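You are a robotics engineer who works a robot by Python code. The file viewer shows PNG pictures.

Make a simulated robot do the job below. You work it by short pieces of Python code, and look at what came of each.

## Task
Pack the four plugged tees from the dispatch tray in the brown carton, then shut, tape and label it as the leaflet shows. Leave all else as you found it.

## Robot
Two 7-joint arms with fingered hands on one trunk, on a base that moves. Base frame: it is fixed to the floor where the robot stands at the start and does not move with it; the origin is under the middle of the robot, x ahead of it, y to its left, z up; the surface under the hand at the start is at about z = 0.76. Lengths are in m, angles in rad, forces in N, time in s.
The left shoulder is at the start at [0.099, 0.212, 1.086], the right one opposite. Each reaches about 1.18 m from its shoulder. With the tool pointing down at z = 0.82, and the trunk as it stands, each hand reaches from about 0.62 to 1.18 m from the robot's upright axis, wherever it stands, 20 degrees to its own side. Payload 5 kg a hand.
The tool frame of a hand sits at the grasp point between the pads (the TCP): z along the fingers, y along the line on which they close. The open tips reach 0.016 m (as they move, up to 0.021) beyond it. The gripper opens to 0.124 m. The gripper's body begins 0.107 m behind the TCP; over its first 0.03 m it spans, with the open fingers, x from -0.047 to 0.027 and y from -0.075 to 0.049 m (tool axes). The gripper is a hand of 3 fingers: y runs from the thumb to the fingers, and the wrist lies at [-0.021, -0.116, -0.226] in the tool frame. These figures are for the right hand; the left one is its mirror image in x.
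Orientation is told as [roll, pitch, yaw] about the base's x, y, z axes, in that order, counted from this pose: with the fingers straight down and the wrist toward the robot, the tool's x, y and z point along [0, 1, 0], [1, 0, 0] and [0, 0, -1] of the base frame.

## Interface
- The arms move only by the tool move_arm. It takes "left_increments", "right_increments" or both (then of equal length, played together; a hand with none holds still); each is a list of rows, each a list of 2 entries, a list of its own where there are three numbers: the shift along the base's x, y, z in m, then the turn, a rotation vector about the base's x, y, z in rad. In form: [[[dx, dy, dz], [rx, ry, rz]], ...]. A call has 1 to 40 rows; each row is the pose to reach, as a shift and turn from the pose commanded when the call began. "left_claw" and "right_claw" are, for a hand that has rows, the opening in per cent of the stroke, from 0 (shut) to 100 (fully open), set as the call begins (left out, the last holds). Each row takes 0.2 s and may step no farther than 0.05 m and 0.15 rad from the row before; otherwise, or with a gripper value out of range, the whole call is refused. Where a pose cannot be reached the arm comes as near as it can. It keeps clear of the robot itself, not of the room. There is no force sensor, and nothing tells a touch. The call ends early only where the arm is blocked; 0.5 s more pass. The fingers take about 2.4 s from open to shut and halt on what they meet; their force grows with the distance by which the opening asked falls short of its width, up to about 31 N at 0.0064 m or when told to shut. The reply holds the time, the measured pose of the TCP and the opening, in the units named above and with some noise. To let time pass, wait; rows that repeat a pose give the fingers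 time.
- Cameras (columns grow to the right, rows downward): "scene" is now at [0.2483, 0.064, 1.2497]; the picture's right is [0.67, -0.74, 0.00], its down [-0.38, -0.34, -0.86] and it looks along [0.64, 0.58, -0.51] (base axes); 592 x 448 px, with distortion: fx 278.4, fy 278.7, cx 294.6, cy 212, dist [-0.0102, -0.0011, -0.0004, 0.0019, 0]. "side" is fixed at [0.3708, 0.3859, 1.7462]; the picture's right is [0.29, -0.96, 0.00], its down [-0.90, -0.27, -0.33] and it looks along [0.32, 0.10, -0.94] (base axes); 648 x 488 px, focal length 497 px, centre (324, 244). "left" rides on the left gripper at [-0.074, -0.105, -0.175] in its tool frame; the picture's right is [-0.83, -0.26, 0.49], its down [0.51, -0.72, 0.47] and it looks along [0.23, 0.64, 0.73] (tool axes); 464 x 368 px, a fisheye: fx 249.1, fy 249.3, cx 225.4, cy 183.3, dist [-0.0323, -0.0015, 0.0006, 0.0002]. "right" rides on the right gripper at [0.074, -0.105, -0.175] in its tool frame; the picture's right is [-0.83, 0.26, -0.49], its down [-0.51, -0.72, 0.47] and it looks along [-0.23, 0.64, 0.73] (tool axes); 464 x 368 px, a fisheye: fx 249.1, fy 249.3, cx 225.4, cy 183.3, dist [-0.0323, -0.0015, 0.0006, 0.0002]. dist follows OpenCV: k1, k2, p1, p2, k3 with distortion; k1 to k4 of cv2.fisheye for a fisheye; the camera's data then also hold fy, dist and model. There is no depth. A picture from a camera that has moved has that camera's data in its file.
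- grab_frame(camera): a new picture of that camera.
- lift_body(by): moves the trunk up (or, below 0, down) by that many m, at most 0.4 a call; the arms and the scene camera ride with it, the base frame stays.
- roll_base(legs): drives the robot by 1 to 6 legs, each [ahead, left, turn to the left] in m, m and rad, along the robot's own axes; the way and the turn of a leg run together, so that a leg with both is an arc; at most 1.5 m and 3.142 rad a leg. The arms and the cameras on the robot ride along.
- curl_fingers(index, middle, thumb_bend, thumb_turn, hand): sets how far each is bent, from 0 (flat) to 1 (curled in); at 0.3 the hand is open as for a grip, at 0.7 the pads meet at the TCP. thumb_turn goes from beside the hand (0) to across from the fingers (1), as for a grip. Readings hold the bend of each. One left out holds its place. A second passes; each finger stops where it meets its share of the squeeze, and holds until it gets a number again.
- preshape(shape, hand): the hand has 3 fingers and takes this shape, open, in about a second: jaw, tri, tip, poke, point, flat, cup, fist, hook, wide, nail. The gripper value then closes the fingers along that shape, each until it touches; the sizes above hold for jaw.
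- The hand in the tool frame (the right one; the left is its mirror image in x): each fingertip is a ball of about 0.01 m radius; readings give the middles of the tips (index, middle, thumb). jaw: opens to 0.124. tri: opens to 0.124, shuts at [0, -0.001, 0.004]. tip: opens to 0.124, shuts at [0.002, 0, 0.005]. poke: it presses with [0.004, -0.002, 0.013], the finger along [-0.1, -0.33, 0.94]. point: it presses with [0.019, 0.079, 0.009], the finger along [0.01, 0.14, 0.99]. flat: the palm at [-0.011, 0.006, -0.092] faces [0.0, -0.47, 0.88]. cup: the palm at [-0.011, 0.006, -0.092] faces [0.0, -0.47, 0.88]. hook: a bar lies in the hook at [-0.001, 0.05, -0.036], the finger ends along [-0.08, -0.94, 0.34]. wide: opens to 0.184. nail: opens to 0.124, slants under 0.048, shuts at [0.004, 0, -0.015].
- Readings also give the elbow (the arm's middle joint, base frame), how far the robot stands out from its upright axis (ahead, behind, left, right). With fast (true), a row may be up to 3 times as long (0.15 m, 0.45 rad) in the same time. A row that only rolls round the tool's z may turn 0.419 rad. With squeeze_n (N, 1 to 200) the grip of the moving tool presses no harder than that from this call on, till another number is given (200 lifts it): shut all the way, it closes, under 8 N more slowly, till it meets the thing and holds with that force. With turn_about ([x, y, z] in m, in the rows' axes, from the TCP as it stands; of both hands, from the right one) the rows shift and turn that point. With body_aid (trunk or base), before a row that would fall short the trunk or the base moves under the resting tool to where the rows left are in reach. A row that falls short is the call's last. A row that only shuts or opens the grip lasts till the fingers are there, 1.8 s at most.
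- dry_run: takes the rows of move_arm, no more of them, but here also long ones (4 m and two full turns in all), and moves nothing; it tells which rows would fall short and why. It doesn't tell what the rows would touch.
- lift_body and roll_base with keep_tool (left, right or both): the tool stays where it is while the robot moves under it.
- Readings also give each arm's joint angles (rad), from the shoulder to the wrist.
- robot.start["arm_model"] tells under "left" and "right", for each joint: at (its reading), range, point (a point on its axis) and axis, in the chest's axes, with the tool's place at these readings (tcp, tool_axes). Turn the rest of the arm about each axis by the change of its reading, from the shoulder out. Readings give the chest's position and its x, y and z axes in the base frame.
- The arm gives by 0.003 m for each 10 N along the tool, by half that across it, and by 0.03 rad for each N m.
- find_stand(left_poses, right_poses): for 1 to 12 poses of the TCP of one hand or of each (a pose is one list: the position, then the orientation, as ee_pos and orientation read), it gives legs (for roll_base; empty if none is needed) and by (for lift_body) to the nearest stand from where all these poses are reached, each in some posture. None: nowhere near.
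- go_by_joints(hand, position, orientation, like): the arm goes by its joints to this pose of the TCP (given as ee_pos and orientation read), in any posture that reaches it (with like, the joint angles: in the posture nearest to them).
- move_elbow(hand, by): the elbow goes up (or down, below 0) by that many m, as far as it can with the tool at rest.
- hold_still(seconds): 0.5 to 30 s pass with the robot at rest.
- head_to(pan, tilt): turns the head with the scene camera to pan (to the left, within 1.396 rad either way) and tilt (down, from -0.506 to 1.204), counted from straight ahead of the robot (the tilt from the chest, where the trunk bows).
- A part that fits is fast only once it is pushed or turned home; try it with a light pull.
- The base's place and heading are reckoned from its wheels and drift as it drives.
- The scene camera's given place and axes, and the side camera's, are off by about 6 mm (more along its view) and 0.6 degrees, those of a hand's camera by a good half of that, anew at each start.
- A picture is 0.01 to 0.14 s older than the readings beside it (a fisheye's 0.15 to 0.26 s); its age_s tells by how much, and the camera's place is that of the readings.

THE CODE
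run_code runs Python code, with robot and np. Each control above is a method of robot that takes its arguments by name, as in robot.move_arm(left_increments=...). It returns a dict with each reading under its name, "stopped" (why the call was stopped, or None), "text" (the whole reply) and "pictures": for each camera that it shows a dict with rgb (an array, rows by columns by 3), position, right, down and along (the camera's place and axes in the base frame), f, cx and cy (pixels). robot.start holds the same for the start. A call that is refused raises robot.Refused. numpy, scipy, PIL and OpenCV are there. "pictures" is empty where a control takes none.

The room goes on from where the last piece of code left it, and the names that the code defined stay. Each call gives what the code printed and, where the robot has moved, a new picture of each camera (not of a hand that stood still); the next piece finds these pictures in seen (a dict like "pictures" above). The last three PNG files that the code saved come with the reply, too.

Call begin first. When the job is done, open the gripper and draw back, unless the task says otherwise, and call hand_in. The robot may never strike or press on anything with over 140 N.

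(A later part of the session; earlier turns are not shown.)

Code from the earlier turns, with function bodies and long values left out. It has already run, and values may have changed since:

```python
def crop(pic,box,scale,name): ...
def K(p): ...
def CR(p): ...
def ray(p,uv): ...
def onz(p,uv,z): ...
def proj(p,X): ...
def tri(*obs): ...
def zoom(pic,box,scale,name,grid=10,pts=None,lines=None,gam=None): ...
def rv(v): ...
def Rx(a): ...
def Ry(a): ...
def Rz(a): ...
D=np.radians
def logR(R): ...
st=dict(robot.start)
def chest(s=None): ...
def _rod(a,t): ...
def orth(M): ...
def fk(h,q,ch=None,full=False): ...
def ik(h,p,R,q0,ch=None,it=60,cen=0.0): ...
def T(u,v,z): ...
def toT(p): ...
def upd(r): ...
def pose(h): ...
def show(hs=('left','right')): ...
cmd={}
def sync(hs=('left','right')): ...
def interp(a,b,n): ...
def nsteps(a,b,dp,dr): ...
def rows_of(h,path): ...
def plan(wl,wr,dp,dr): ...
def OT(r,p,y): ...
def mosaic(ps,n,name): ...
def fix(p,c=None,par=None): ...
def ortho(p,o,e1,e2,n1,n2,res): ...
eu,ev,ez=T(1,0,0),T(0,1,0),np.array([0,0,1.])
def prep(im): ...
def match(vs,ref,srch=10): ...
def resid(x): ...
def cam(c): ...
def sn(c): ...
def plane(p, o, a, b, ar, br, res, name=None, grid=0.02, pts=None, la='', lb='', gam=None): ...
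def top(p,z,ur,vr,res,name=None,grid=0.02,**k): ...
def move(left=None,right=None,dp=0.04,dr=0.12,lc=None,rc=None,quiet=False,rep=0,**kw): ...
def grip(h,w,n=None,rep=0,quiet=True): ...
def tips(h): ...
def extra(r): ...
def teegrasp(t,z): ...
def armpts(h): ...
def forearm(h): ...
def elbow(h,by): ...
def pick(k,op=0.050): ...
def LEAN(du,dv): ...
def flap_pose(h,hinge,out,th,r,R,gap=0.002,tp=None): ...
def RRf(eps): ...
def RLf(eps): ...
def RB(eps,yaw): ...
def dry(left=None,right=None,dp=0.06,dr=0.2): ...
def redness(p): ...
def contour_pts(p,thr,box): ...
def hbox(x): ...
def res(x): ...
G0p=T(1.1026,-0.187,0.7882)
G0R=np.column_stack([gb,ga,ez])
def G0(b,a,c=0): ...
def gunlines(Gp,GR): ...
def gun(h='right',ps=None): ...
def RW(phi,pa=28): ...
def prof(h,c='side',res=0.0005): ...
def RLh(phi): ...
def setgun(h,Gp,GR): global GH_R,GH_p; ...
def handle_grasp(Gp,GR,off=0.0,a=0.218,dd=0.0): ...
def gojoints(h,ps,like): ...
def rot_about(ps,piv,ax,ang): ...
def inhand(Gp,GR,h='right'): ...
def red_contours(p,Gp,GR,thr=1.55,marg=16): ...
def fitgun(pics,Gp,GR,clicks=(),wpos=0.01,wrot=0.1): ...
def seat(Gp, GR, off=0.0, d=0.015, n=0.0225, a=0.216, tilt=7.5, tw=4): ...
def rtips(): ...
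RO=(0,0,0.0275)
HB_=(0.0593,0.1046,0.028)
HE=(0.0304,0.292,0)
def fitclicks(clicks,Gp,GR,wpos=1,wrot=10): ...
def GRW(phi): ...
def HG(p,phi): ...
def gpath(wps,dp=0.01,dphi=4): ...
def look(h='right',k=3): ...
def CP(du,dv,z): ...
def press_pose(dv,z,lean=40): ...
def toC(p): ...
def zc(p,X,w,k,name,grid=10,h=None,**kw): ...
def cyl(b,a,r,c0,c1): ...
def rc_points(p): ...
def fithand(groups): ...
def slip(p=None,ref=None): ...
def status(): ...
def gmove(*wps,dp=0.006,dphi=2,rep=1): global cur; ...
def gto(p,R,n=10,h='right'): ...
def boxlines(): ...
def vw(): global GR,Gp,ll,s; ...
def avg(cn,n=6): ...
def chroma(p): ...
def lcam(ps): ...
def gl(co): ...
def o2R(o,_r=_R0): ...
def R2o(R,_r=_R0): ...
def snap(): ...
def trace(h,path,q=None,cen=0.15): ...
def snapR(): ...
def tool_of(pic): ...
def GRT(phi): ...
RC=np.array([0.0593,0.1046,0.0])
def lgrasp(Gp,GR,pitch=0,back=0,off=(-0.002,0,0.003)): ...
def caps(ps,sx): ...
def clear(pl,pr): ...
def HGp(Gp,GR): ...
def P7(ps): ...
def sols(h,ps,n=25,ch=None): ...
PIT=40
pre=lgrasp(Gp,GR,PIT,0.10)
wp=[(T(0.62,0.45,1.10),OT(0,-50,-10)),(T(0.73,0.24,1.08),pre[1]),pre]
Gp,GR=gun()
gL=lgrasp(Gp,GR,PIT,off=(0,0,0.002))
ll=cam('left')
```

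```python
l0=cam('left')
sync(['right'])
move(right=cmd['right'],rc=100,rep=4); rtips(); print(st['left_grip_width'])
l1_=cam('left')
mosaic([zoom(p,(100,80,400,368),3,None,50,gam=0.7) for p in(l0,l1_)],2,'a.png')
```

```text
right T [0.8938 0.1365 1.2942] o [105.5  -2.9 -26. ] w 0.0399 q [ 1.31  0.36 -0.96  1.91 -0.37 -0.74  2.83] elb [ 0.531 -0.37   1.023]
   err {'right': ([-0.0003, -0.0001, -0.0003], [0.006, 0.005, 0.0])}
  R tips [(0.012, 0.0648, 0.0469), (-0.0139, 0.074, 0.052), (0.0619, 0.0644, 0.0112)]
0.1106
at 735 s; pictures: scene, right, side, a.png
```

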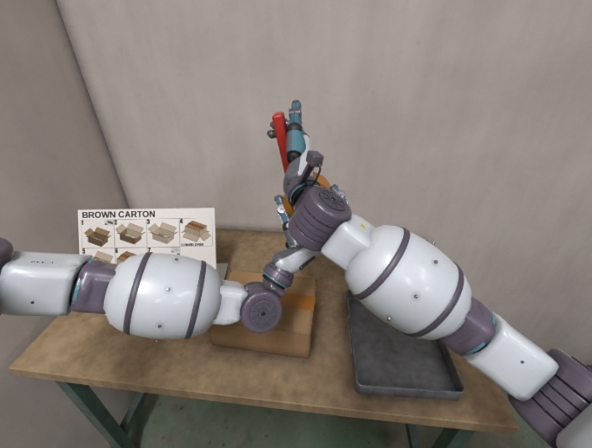

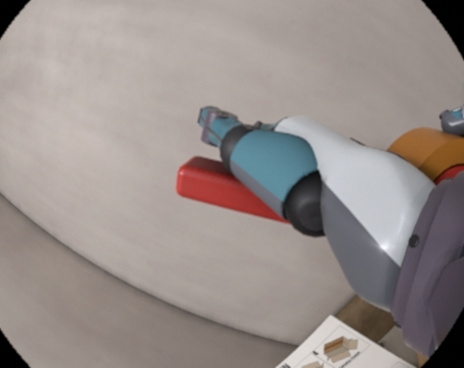

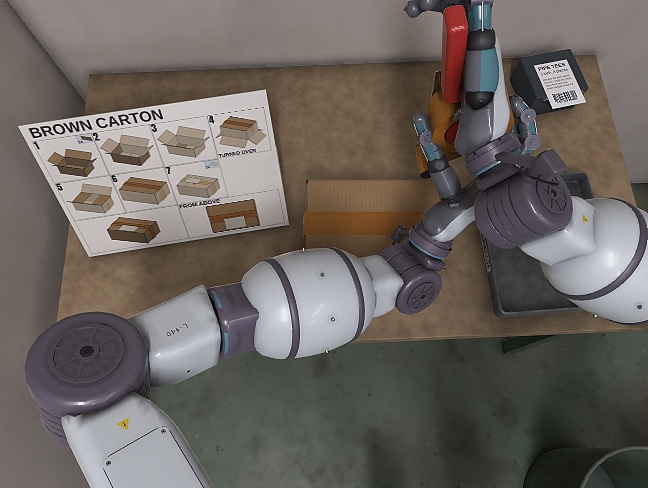

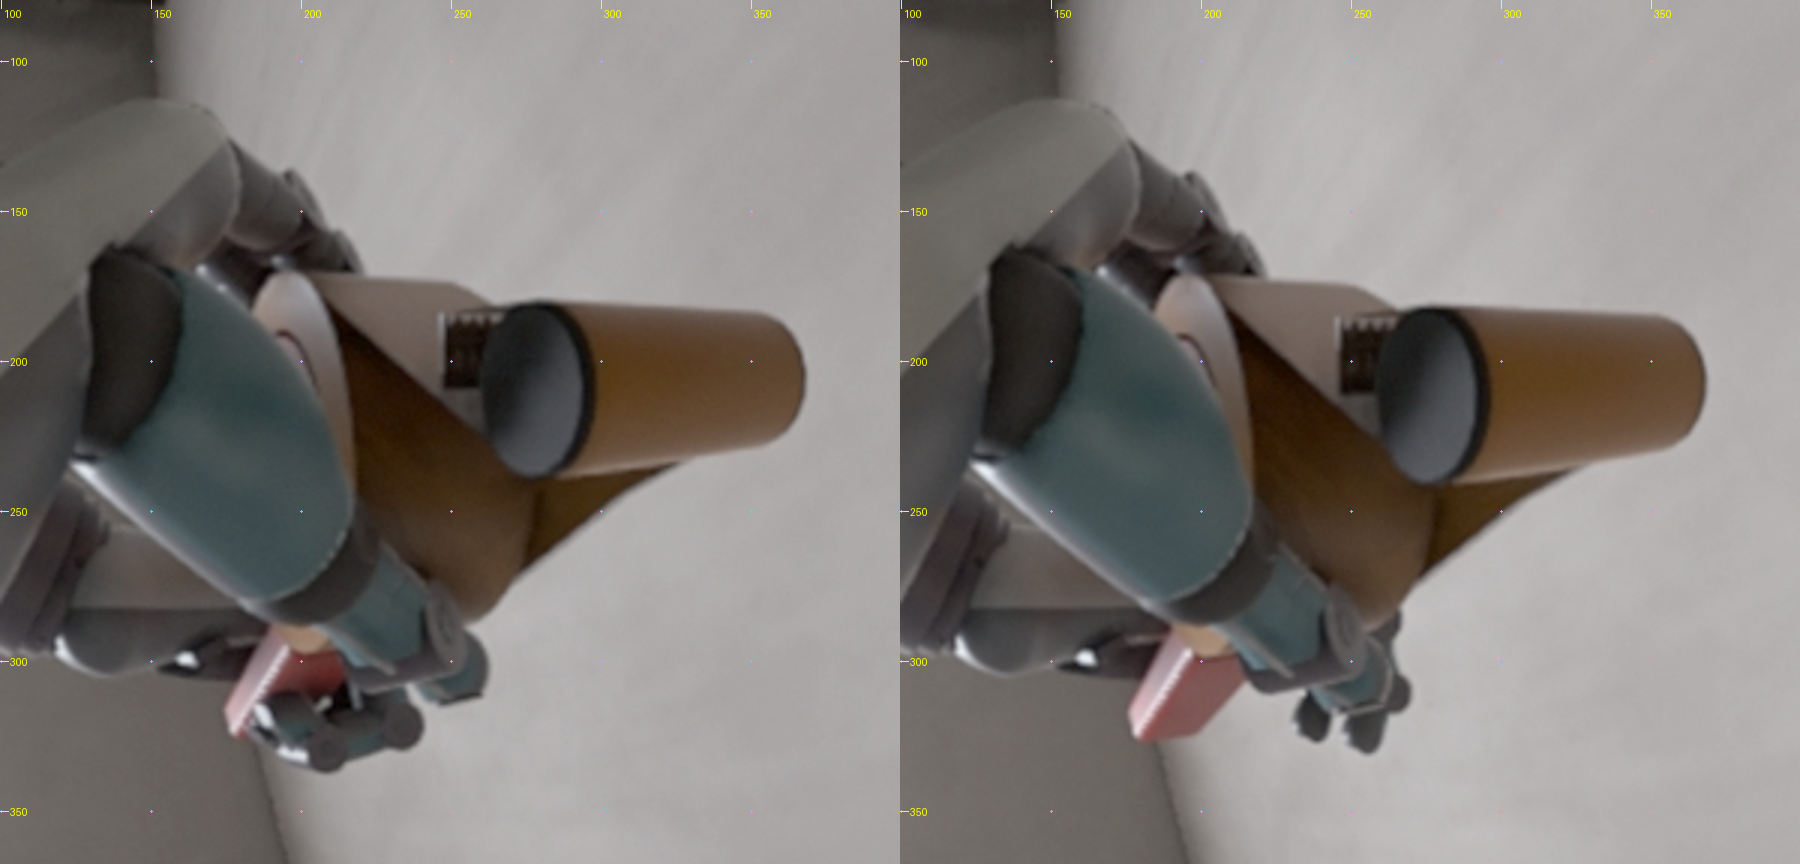

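```python
Gp,GR=gun('right')
print([(GR.T@(t-Gp)).round(3) for t in tips('right')])
setgun('left',Gp,GR)
pR,RR_=cmd['right']
w=[(pR+GR@np.array([0.04,0.012,-0.003]),RR_),(pR+GR@np.array([0.12,0.035,-0.003]),RR_),(T(0.80,-0.30,1.27),RR_)]
if dry(right=w,dp=0.03):
    move(right=w[:2],dp=0.015,quiet=True); move(right=w[2]); forearm('right')
    s=cam('side'); c=cam('scene'); ll=cam('left'); Gp,GR=gun('left')
    zc(s,Gp+0.12*ez,100,5,'a.png',10,gam=0.7,lines=gunlines(Gp,GR))
    zc(c,Gp+0.14*ez,90,5,'b.png',10,gam=0.7,lines=gunlines(Gp,GR))
```

```text
[array([ 0.005,  0.258, -0.058]), array([-0.008,  0.237, -0.072]), array([ 0.056,  0.291, -0.05 ])]
roller [0.8601 0.0639 1.0474] a [0.0089 0.1453 0.9894] c [-0.9993 -0.0352  0.0141]
['every row is in reach']
right T [ 0.7956 -0.2989  1.2695] o [105.5  -2.9 -26.2] w 0.0399 q [ 0.56  1.05 -0.12  2.14  0.24 -0.13  2.59] elb [ 0.231 -0.642  1.053]
   err {'right': ([-0.0044, 0.0011, -0.0005], [0.006, 0.005, -0.003])}
right elbow [ 0.23  -0.64   1.055] bulge [ 0.448 -0.539  1.121] wrist [ 0.604 -0.44   1.184]
at 740 s; pictures: scene, right, side, a.png, b.png
```

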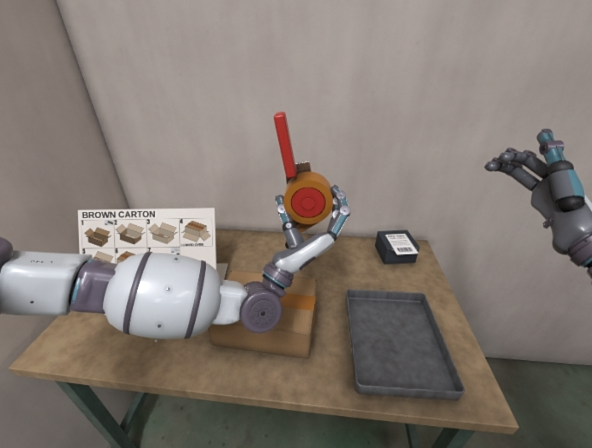

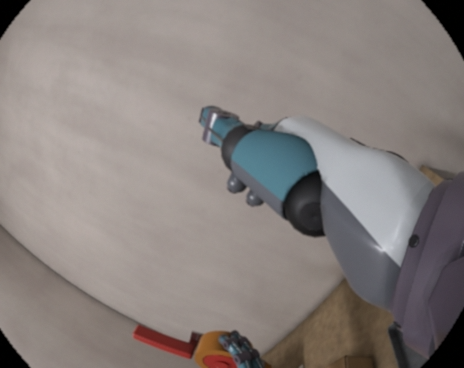

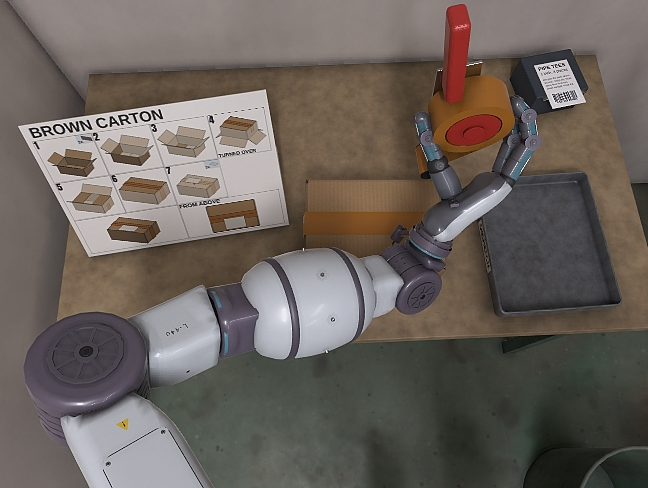

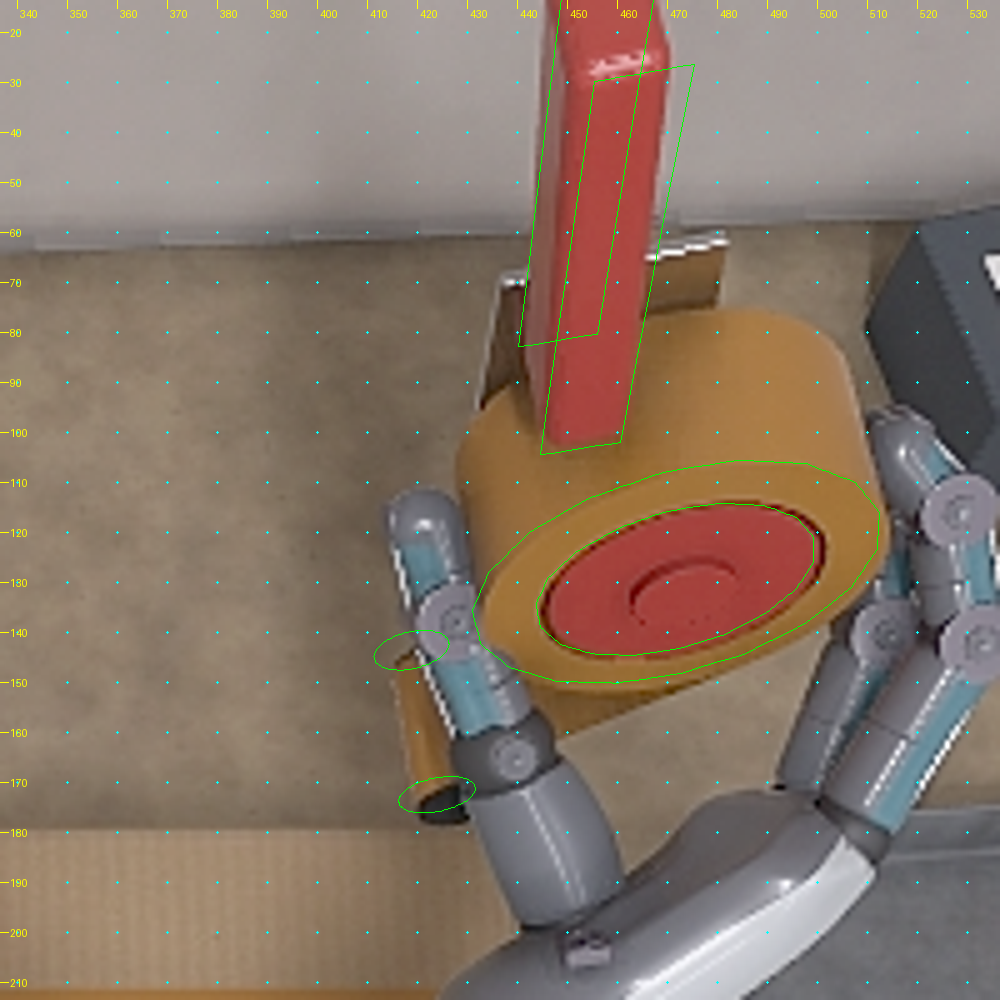

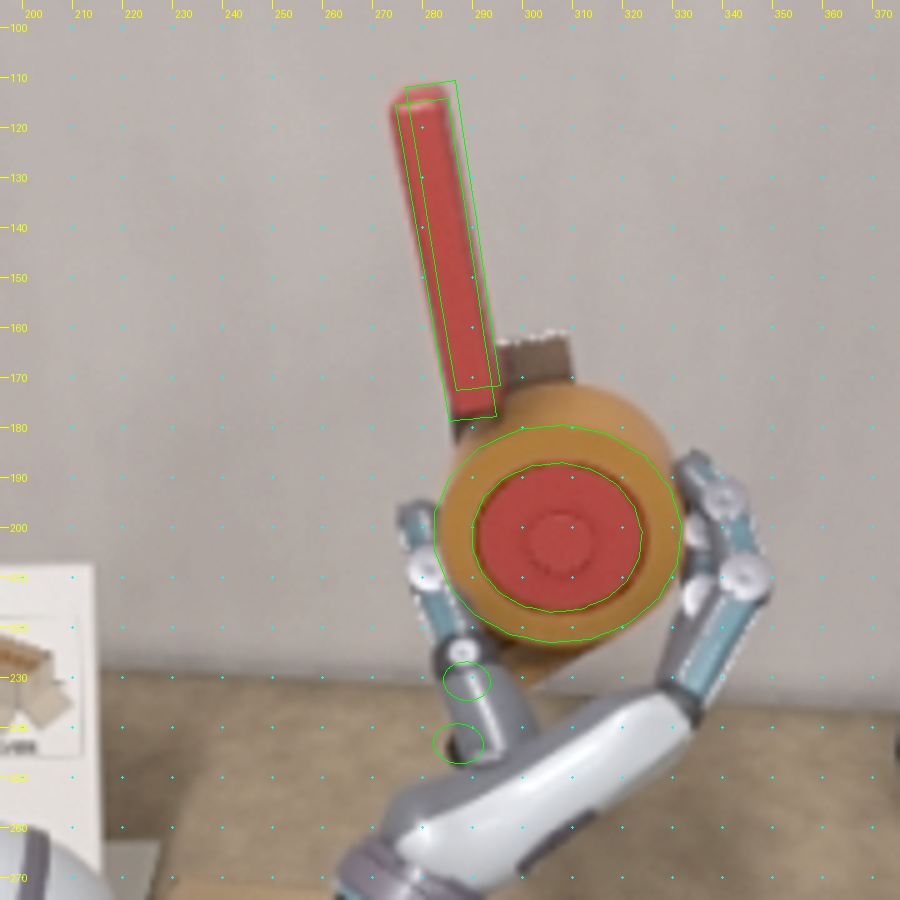

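```python
Gq,GRq=fitgun([s,c],Gp,GR,clicks=[(ll,RO,(276.5,211.5))])
setgun('left',Gq,GRq); sync(['left'])
zoom(ll,(100,80,400,368),3,'a.png',50,gam=0.7,lines=gunlines(Gq,GRq))
def flat(u,v,psi,z=0.7882):
    a=np.cos(D(psi))*eu+np.sin(D(psi))*ev; GRf=np.column_stack([np.cross(a,ez),a,ez])
    return T(u,v,z)-GRf@RC,GRf
def gpath2(goals,h,n=10):
    out=[]; p0_,R0_=gun(h,cmd[h]); p0_=p0_+R0_@RC
    for (p,R) in goals:
        p=p+R@RC; w=logR(R@R0_.T); m=max(2,int(np.ceil(max(np.linalg.norm(p-p0_)/0.03,np.linalg.norm(w)/0.1))))
        for k in range(1,m+1):
            Rk=rv(w*k/m)@R0_; out.append(HGp(p0_+(p-p0_)*k/m-Rk@RC,Rk))
        p0_,R0_=p,R
    return out
for psi in(0,25,40,55,70):
    w=gpath2([flat(1.0,0.0,psi,1.05),flat(1.08,-0.02,psi,0.95),flat(1.08,-0.02,psi)],'left')
    print(psi,[toT(x[0]).round(3) for x in (caps(w[-1],-1)[0],caps(w[-1],-1)[5])]); dry(left=w); trace('left',w,cen=0.05)
```

```text
fit [ 0.0013 -0.0005 -0.0004] [-0.2  0.4  1.9] med [np.float64(0.37), np.float64(0.65)]
roller [0.86   0.0576 1.0474] a [0.0118 0.169  0.9855] c [-0.9989 -0.0417  0.0191]
0 [array([0.951, 0.101, 0.974]), array([0.911, 0.089, 0.874])]
['every row is in reach']
  q [ 1.37  0.29 -1.05  0.93  1.41 -0.63 -1.56] err 0.0 0.0 elb [0.56 0.3  1.04] wr [0.95 0.1  0.97]
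25 [array([0.912, 0.035, 0.974]), array([0.881, 0.008, 0.874])]
['every row is in reach']
  q [ 1.98  0.12 -2.55  1.05  2.84  0.19 -1.44] err 0.0052 0.057 elb [0.64 0.23 1.27] wr [0.92 0.05 0.97]
40 [array([ 0.904, -0.011,  0.974]), array([ 0.88 , -0.045,  0.874])]
['every row is in reach']
  q [ 1.19  0.12 -0.96  1.04  2.84  0.72 -2.98] err 0.024 0.251 elb [0.52 0.22 0.97] wr [ 0.87 -0.04  0.91]
55 [array([ 0.907, -0.056,  0.974]), array([ 0.894, -0.095,  0.874])]
['every row is in reach']
  q [ 1.22  0.01 -0.83  0.94  2.84  0.92 -2.98] err 0.0129 0.129 elb [0.53 0.17 0.98] wr [ 0.89 -0.08  0.94]
70 [array([ 0.923, -0.1  ,  0.974]), array([ 0.92 , -0.141,  0.874])]
['every row is in reach']
  q [ 1.26 -0.11 -0.67  0.81  2.78  1.05 -2.98] err 0.0 0.0 elb [0.54 0.12 1.  ] wr [ 0.92 -0.1   0.97]
at 740 s; pictures: scene, side, a.png
```

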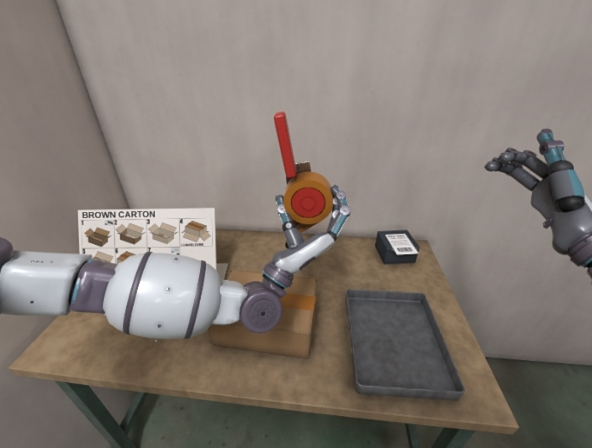

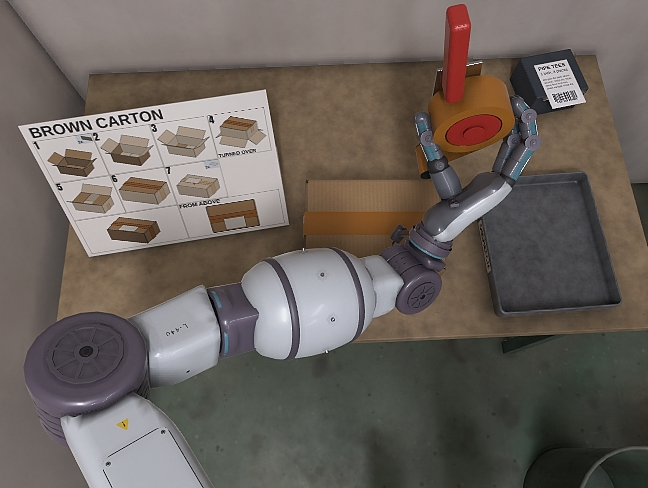

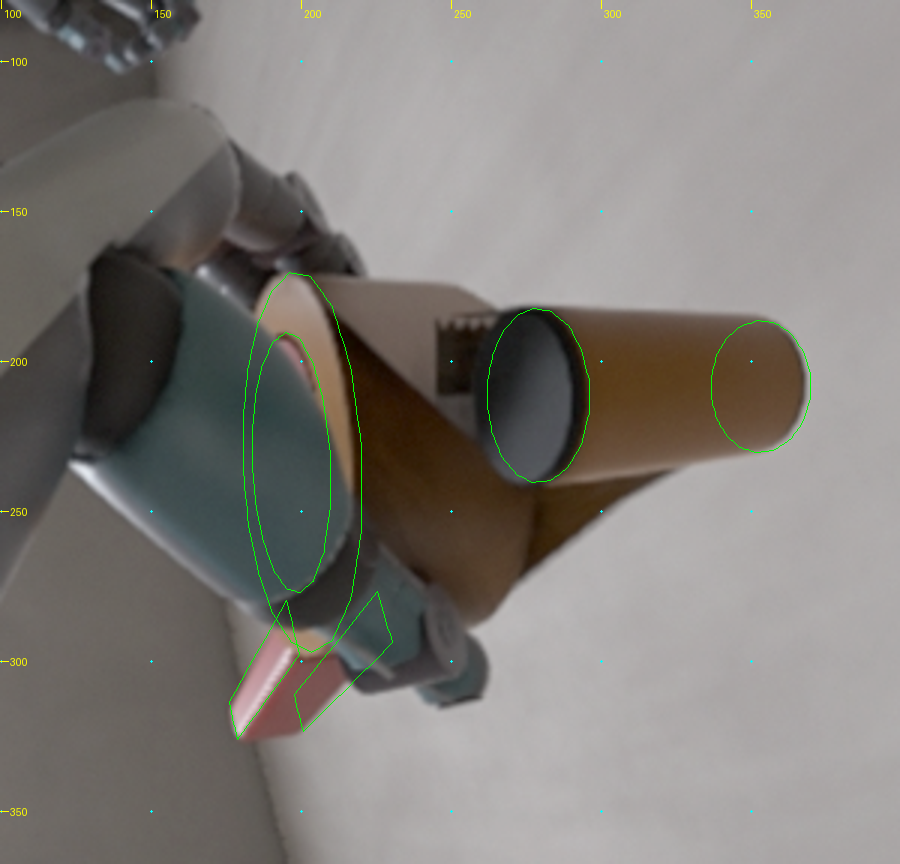

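```python
print(toT(G0p+G0R@RC))
for (u,v,psi) in((1.142,-0.073,100.3),(1.13,-0.065,95),(1.125,-0.06,90),(1.10,-0.05,85)):
    w=gpath2([flat(1.0,0.0,60,1.05),flat(u-0.02,v,psi,0.92),flat(u,v,psi)],'left')
    print(u,v,psi,[toT(x[0]).round(3) for x in (caps(w[-1],-1)[0],caps(w[-1],-1)[5])]); dry(left=w)
print(st['stands out'],st['robot x, y, heading'],st['trunk travel left (down, up)'])
```

```text
[ 1.1423 -0.0735  0.7882]
1.142 -0.073 100.3 [array([ 1.046, -0.221,  0.974]), array([ 1.065, -0.259,  0.874])]
['left hand would fall short: row 25, 26, 27, 28, 29, 30, 31 (row 25: joint 2 at its end (1 is at the shoulder); short by 0.012 m and 0.052 rad; the last pose is in reach with the trunk moved by -0.3 m; with body_aid the robot looks for a place from which the rows are in reach)']
1.13 -0.065 95 [array([ 1.021, -0.204,  0.974]), array([ 1.036, -0.243,  0.874])]
['left hand would fall short: row 25, 26, 27, 28, 29, 30 (row 25: the arm is stretched; short by 0.016 m and 0.052 rad; the last pose is in reach with the trunk moved by -0.2 m; with body_aid the robot looks for a place from which the rows are in reach)']
1.125 -0.06 90 [array([ 1.004, -0.189,  0.974]), array([ 1.016, -0.229,  0.874])]
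['left hand would fall short: row 25, 26, 27, 28, 29 (row 25: the arm is stretched; short by 0.025 m and 0.0 rad; the last pose is in reach with the trunk moved by -0.15 m; with body_aid the robot looks for a place from which the rows are in reach)']
1.1 -0.05 85 [array([ 0.969, -0.168,  0.974]), array([ 0.976, -0.209,  0.874])]
['left hand would fall short: row 28, 29 (row 28: the arm is stretched; short by 0.008 m and 0.0 rad; the last pose is in reach with the trunk moved by -0.05 m; with body_aid the robot looks for a place from which the rows are in reach)']
[0.788, 0.26, 0.593, 0.721] [0.0974, 0.0211, 0.335] [-0.477, 0.087]
at 740 s; pictures: scene, side
```

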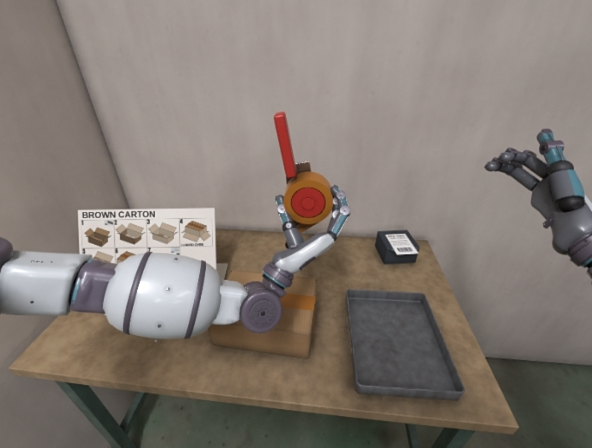

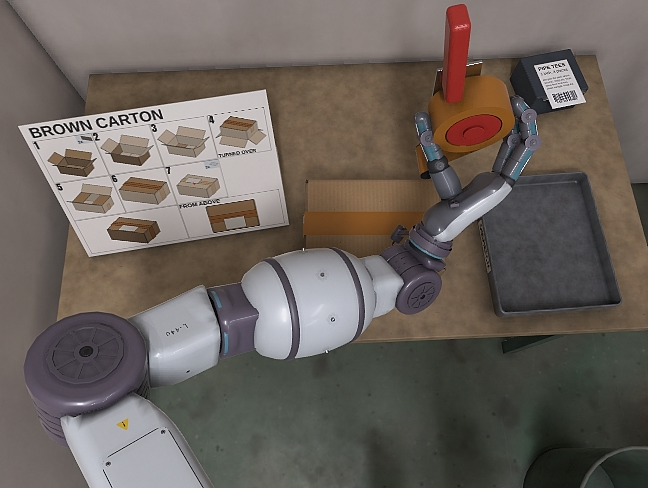

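```python
wr_=[(T(0.82,-0.48,1.15),OT(0,-20,0))]
if dry(right=wr_): move(right=wr_); forearm('right')
w=gpath2([flat(1.0,0.0,55,1.06),flat(1.09,-0.03,65,0.90)],'left')
if dry(left=w+gpath2([flat(1.09,-0.03,65)],'left')[-1:]):
    move(left=w,rep=1); forearm('left'); print(st['left_grip_width'])
    s=cam('side'); c=cam('scene'); ll=cam('left'); Gp,GR=gun('left')
    zoom(ll,(100,80,400,368),3,'a.png',50,gam=0.7,lines=gunlines(Gp,GR))
    zc(s,Gp+0.12*GR[:,1],80,6,'b.png',10,gam=0.7,lines=gunlines(Gp,GR))
```

```text
['every row is in reach']
right T [ 0.8175 -0.4815  1.1512] o [  0.5 -20.3  -0.5] w 0.0399 q [ 1.73  1.47 -1.26  2.03  0.96 -0.84  0.78] elb [ 0.232 -0.701  1.28 ]
   err {'right': ([-0.0025, -0.0015, 0.0012], [0.007, -0.006, -0.007])}
right elbow [ 0.234 -0.7    1.283] bulge [ 0.463 -0.604  1.305] wrist [ 0.629 -0.504  1.322]
['every row is in reach']
left T [ 1.0914 -0.0291  0.9014] o [ 39.8  -0.8 -26.4] w 0.1106 q [ 1.34 -0.03 -0.73  1.   -0.15 -1.18  0.01] elb [0.563 0.154 1.027]
   err {'left': ([0.0019, 0.0023, 0.0001], [-0.008, -0.0, -0.003])}
left elbow [0.565 0.155 1.029] bulge [0.776 0.023 1.049] wrist [ 0.929 -0.091  1.088]
0.1106
at 755 s; pictures: scene, right, left, side, a.png, b.png
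```

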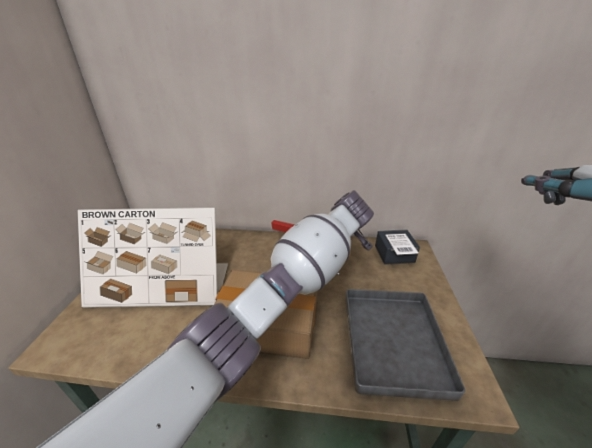

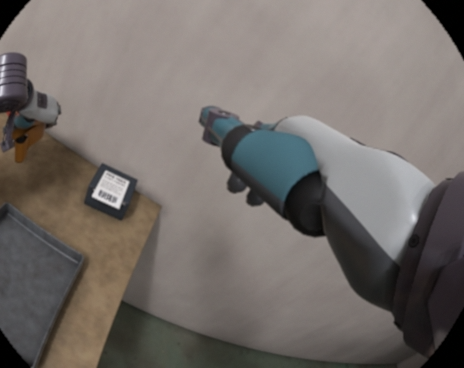

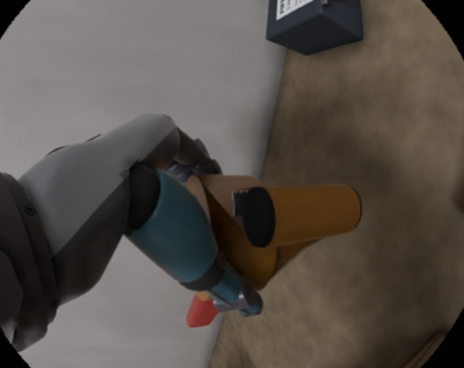

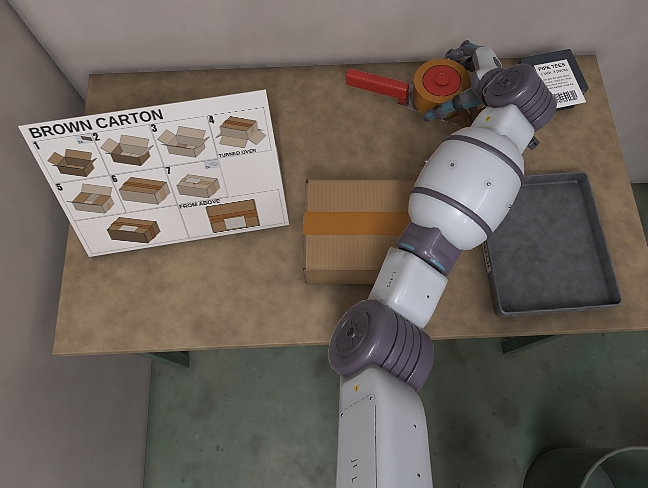

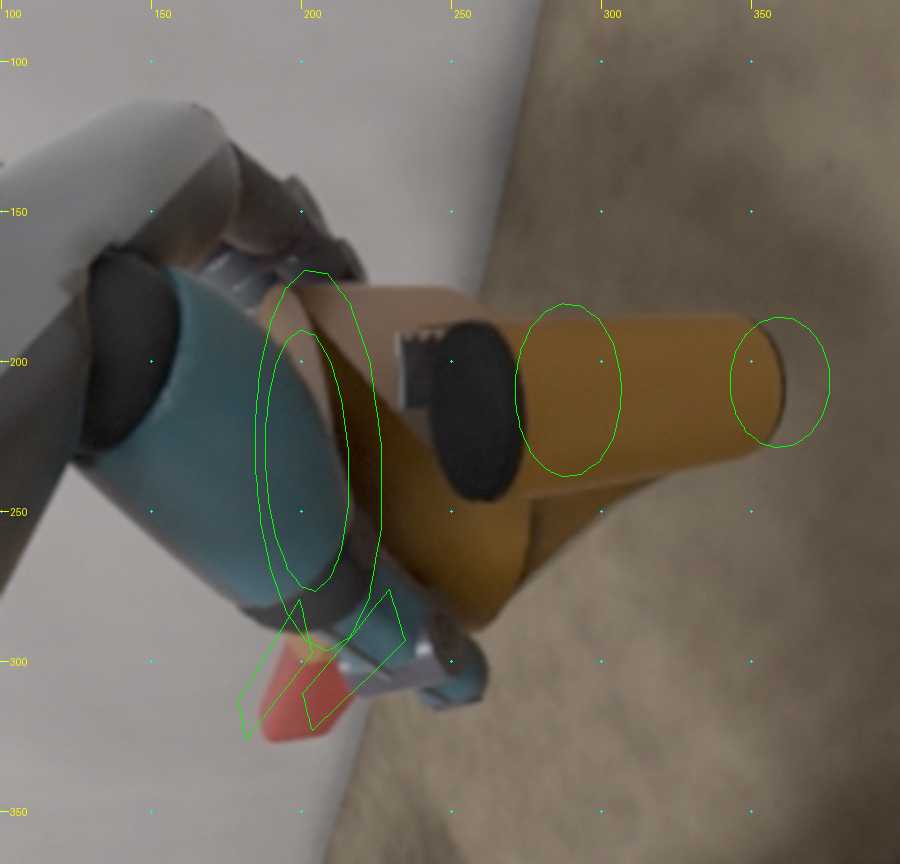

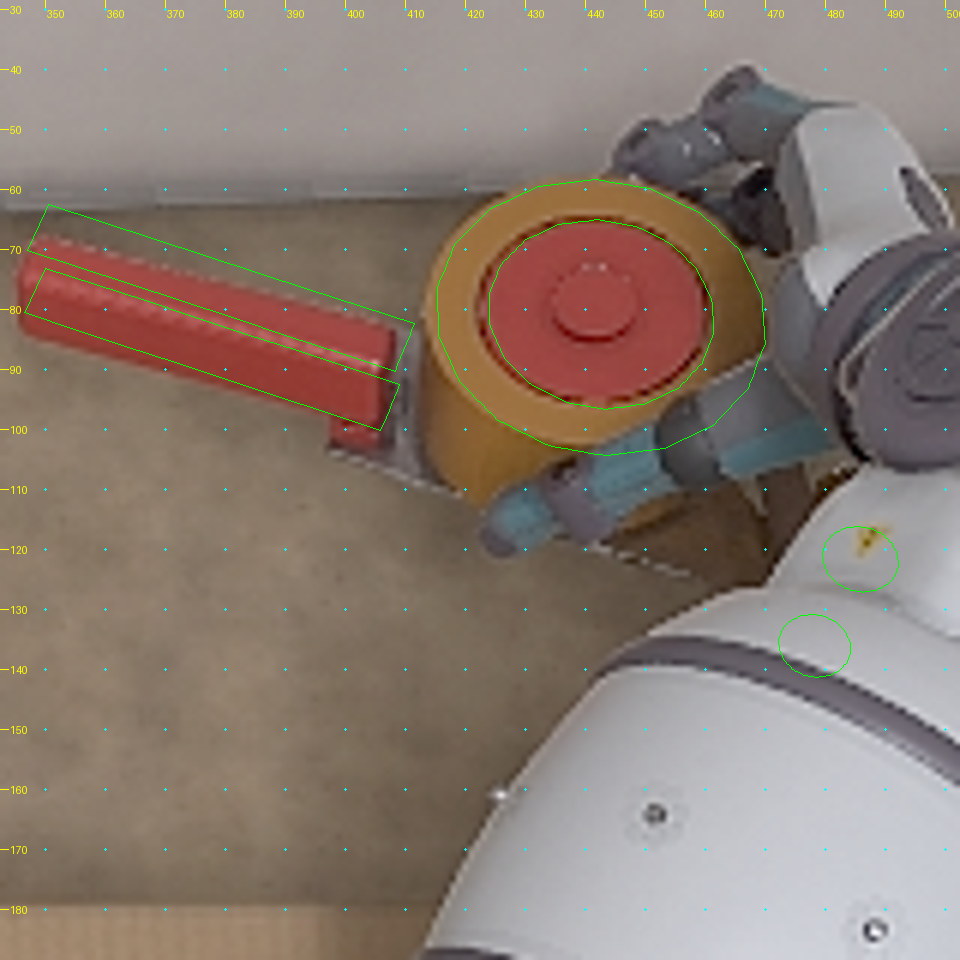

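```python
Gq,GRq=fitclicks([(ll,RO,(258.7,216.3)),(ll,(0,0,-0.025),(346,208)),(ll,HE,(194,316)),(s,HB_,(441.5,78.5)),(s,HE,(346.5,76))],Gp,GR,wpos=0.01,wrot=0.1)
Gq,GRq=fitgun([s],Gq,GRq,clicks=[(ll,RO,(258.7,216.3))])
setgun('left',Gq,GRq); sync(['left'])
elbow('left',0.1); sync(['left'])
w=gpath2([flat(1.09,-0.03,65,0.86),flat(1.09,-0.03,65,0.808)],'left')
if dry(left=w):
    move(left=w,rep=2); forearm('left'); print(st['left_grip_width'],[toT(t).round(3) for t in tips('left')])
    s=cam('side'); c=cam('scene'); ll=cam('left'); Gp,GR=gun('left')
    zoom(ll,(100,80,400,368),3,'a.png',50,gam=0.7,lines=gunlines(Gp,GR))
    zc(s,Gp+0.12*GR[:,1],80,6,'b.png',10,gam=0.7,lines=gunlines(Gp,GR))
```

```text
click resid [0.2 0.2 2.3 0.7 2.7]
fit [-0.0042 -0.0004 -0.0005] [0.5 3.8 0.6] med [np.float64(0.29)]
roller [ 0.992  -0.0947  0.9132] a [ 0.4176  0.9064 -0.0636] c [0.0848 0.0309 0.9959]
None []
left elbow [0.613 0.218 1.125] bulge [0.8   0.056 1.097] wrist [ 0.928 -0.09   1.087]
['every row is in reach']
left T [ 1.0908 -0.0355  0.8079] o [ 43.8  -4.5 -26.4] w 0.1104 q [ 1.51  0.06 -1.42  0.86  0.1  -1.04  0.53] elb [0.594 0.185 1.08 ]
   err {'left': ([-0.0014, -0.0013, 0.0012], [0.002, -0.004, 0.005])}
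left elbow [0.595 0.187 1.078] bulge [0.782 0.035 1.013] wrist [ 0.912 -0.104  0.973]
0.1104 [array([ 1.139, -0.062,  0.802]), array([ 1.147, -0.046,  0.819]), array([ 1.032, -0.004,  0.8  ])]
at 758 s; pictures: scene, left, side, a.png, b.png
```

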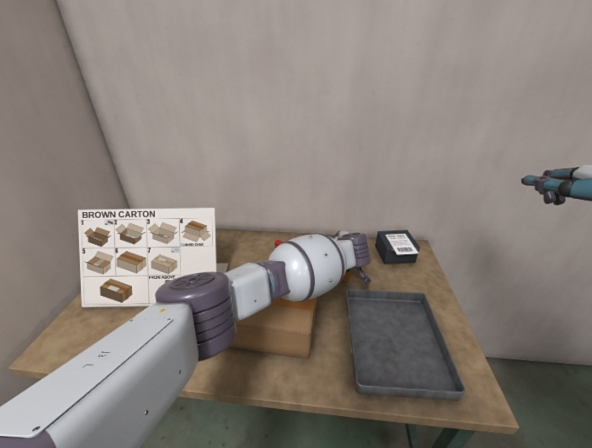

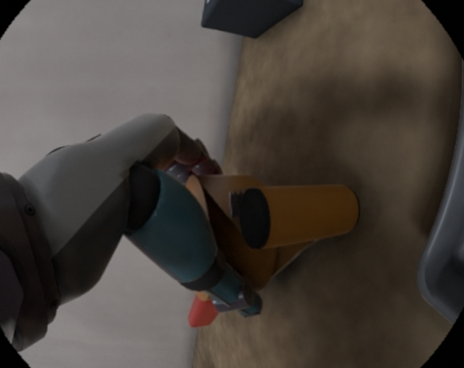

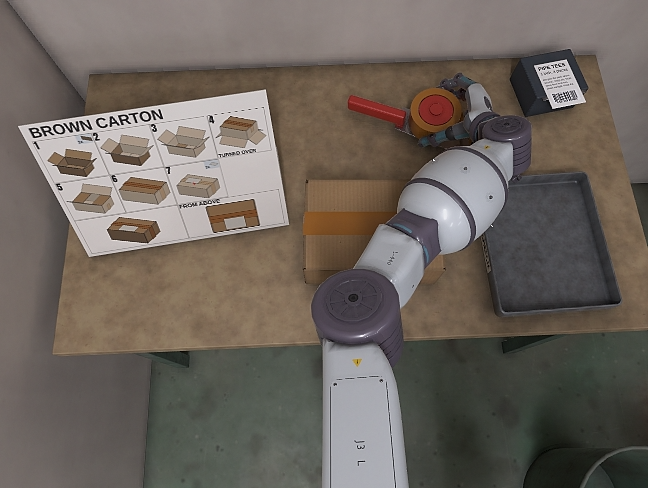

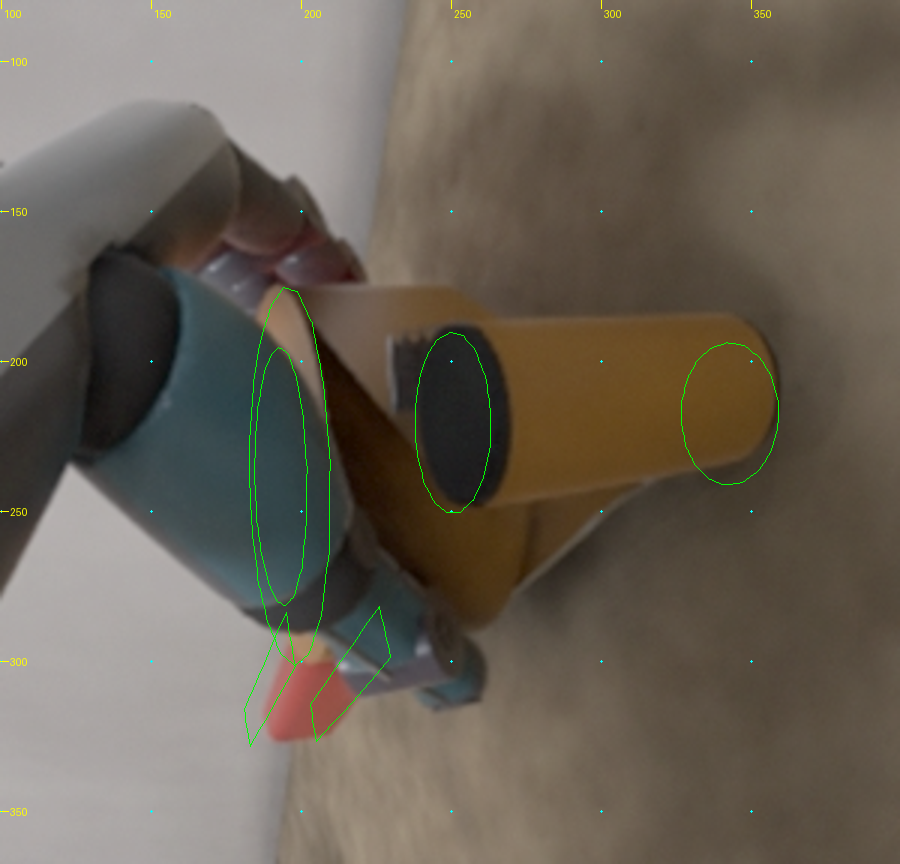

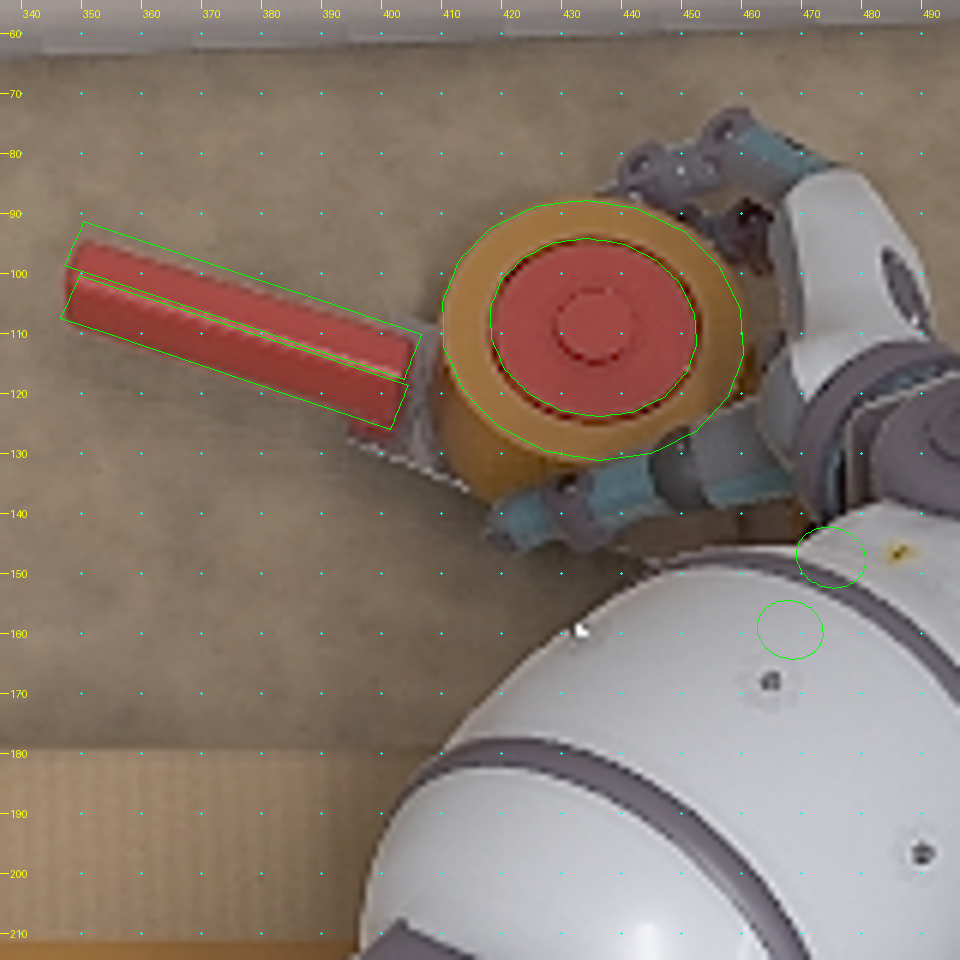

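```python
Gq,GRq=fitclicks([(ll,RO,(254.7,218)),(ll,(0,0,-0.025),(342,209)),(ll,HE,(196,316)),(s,HB_,(435.6,108.6)),(s,HE,(348.5,101))],Gp,GR,wpos=0.01,wrot=0.1)
setgun('left',Gq,GRq); sync(['left'])
for z in(0.797,0.791,0.787):
    move(left=gpath2([flat(1.09,-0.03,65,z)],'left'),rep=2)
ll=cam('left'); s=cam('side'); Gp,GR=gun('left'); print(toT(Gp+GR@RC),[toT(t).round(3) for t in tips('left')])
zoom(ll,(100,80,400,368),3,'a.png',50,gam=0.7,lines=gunlines(Gp,GR))
zc(s,Gp+0.12*GR[:,1],80,6,'b.png',10,gam=0.7,lines=gunlines(Gp,GR))
```

```text
click resid [0.1 0.3 1.6 0.8 2. ]
roller [ 0.9943 -0.103   0.8051] a [ 0.4269  0.9042 -0.0153] c [-0.0573  0.0439  0.9974]
left T [ 1.088  -0.0315  0.7959] o [ 44.4  -0.4 -26.4] w 0.1104 q [ 1.52  0.04 -1.42  0.81  0.15 -1.04  0.46] elb [0.596 0.171 1.078]
   err {'left': ([-0.0003, 0.0004, -0.0014], [-0.002, 0.002, -0.003])}
left T [ 1.0887 -0.0332  0.7896] o [ 44.4  -0.3 -26.4] w 0.1104 q [ 1.51  0.03 -1.42  0.78  0.14 -1.03  0.46] elb [0.597 0.169 1.076]
   err {'left': ([0.0004, -0.0013, -0.0017], [-0.002, 0.003, -0.004])}
left T [ 1.0875 -0.032   0.7875] o [ 44.5  -0.4 -26.4] w 0.1104 q [ 1.5   0.03 -1.42  0.78  0.14 -1.03  0.46] elb [0.593 0.171 1.076]
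   err {'left': ([-0.0009, -0.0, 0.0002], [-0.0, 0.001, -0.004])}
[ 1.0891 -0.03    0.7872] [array([ 1.135, -0.058,  0.778]), array([ 1.144, -0.042,  0.794]), array([ 1.028, -0.   ,  0.785])]
at 761 s; pictures: scene, left, side, a.png, b.png
```

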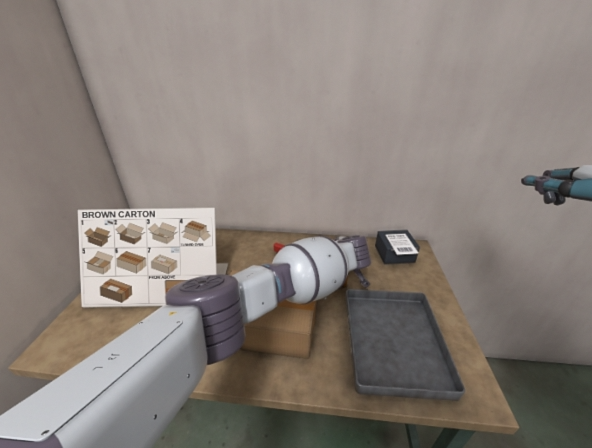

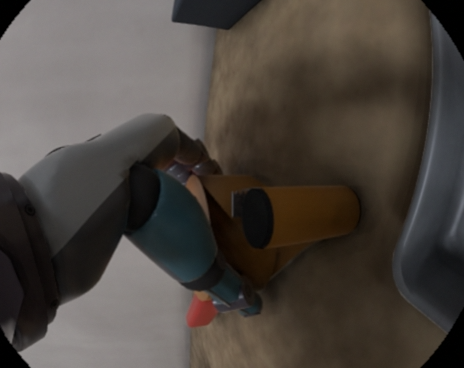

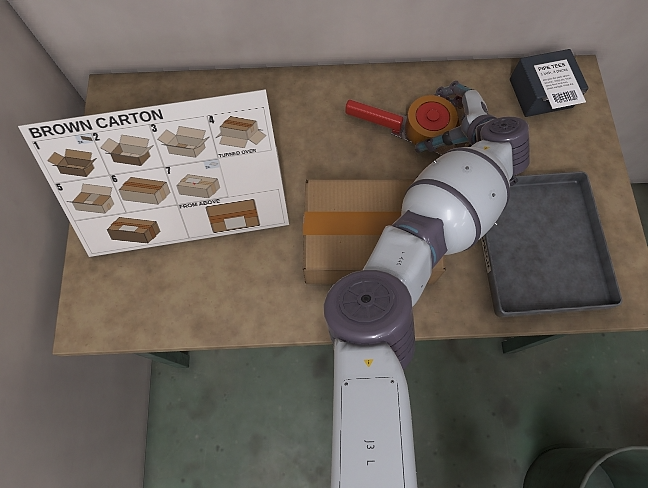

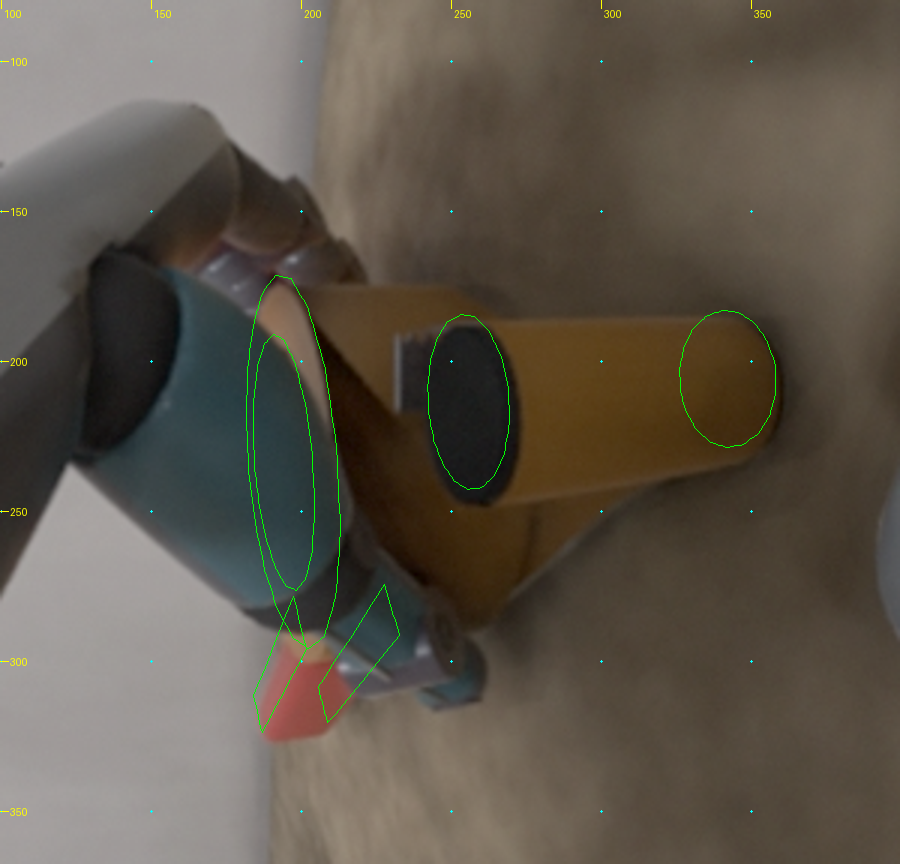

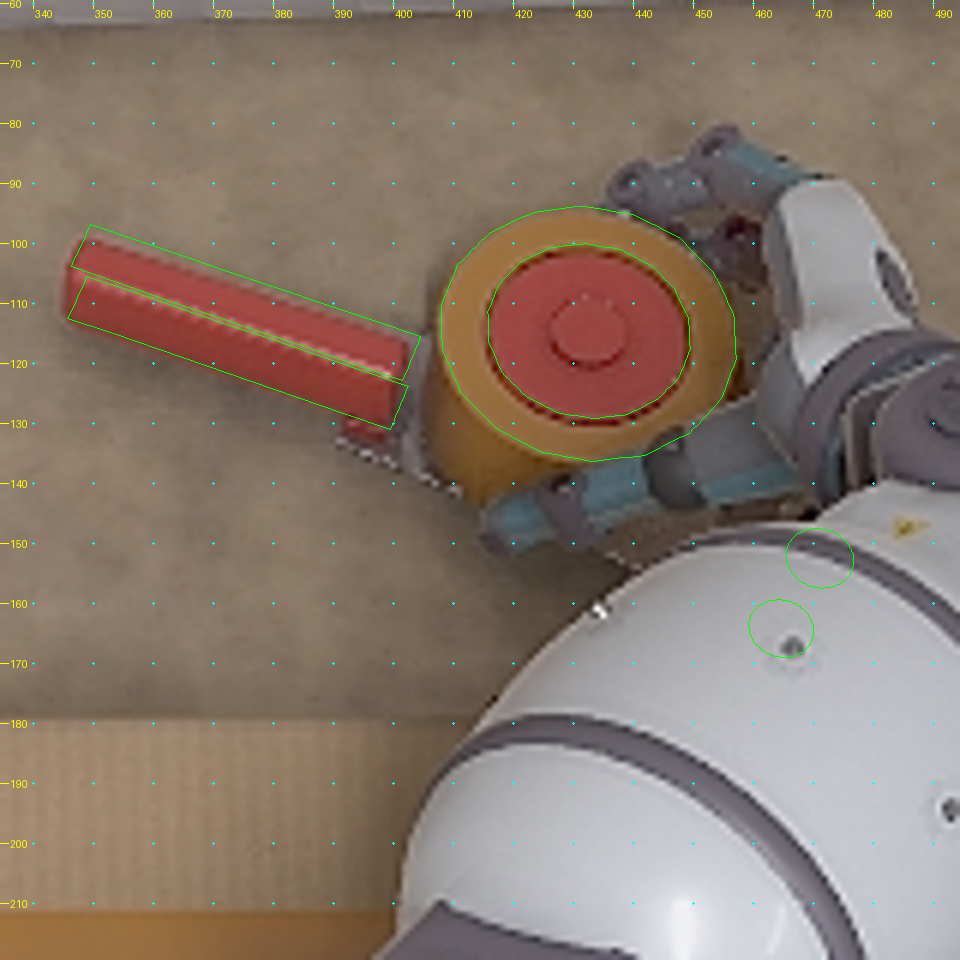

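```python
move(left=(cmd['left'][0]-0.002*ez,cmd['left'][1]),rep=2)
r=upd(robot.preshape(shape='wide',hand='left')); print(st['left_grip_width'],st['left_fingertips'])
if st['left_grip_width']>0.14:
    pL,RL_=cmd['left']
    move(left=[(pL-0.03*RL_[:,2]+0.03*ez,RL_),(pL-0.08*RL_[:,2]+0.12*ez,RL_)],dp=0.02); forearm('left')
```

```text
left T [ 1.087  -0.0333  0.7859] o [ 44.5  -0.6 -26.4] w 0.1104 q [ 1.5   0.03 -1.42  0.78  0.13 -1.03  0.47] elb [0.592 0.171 1.077]
   err {'left': ([-0.0013, -0.0013, 0.0006], [-0.002, -0.001, -0.004])}
0.1186 [[-0.0078, 0.0585, 0.006], [0.0157, 0.0587, 0.006], [-0.0005, -0.0713, 0.0014]]
at 763 s; pictures: scene, left, side
```

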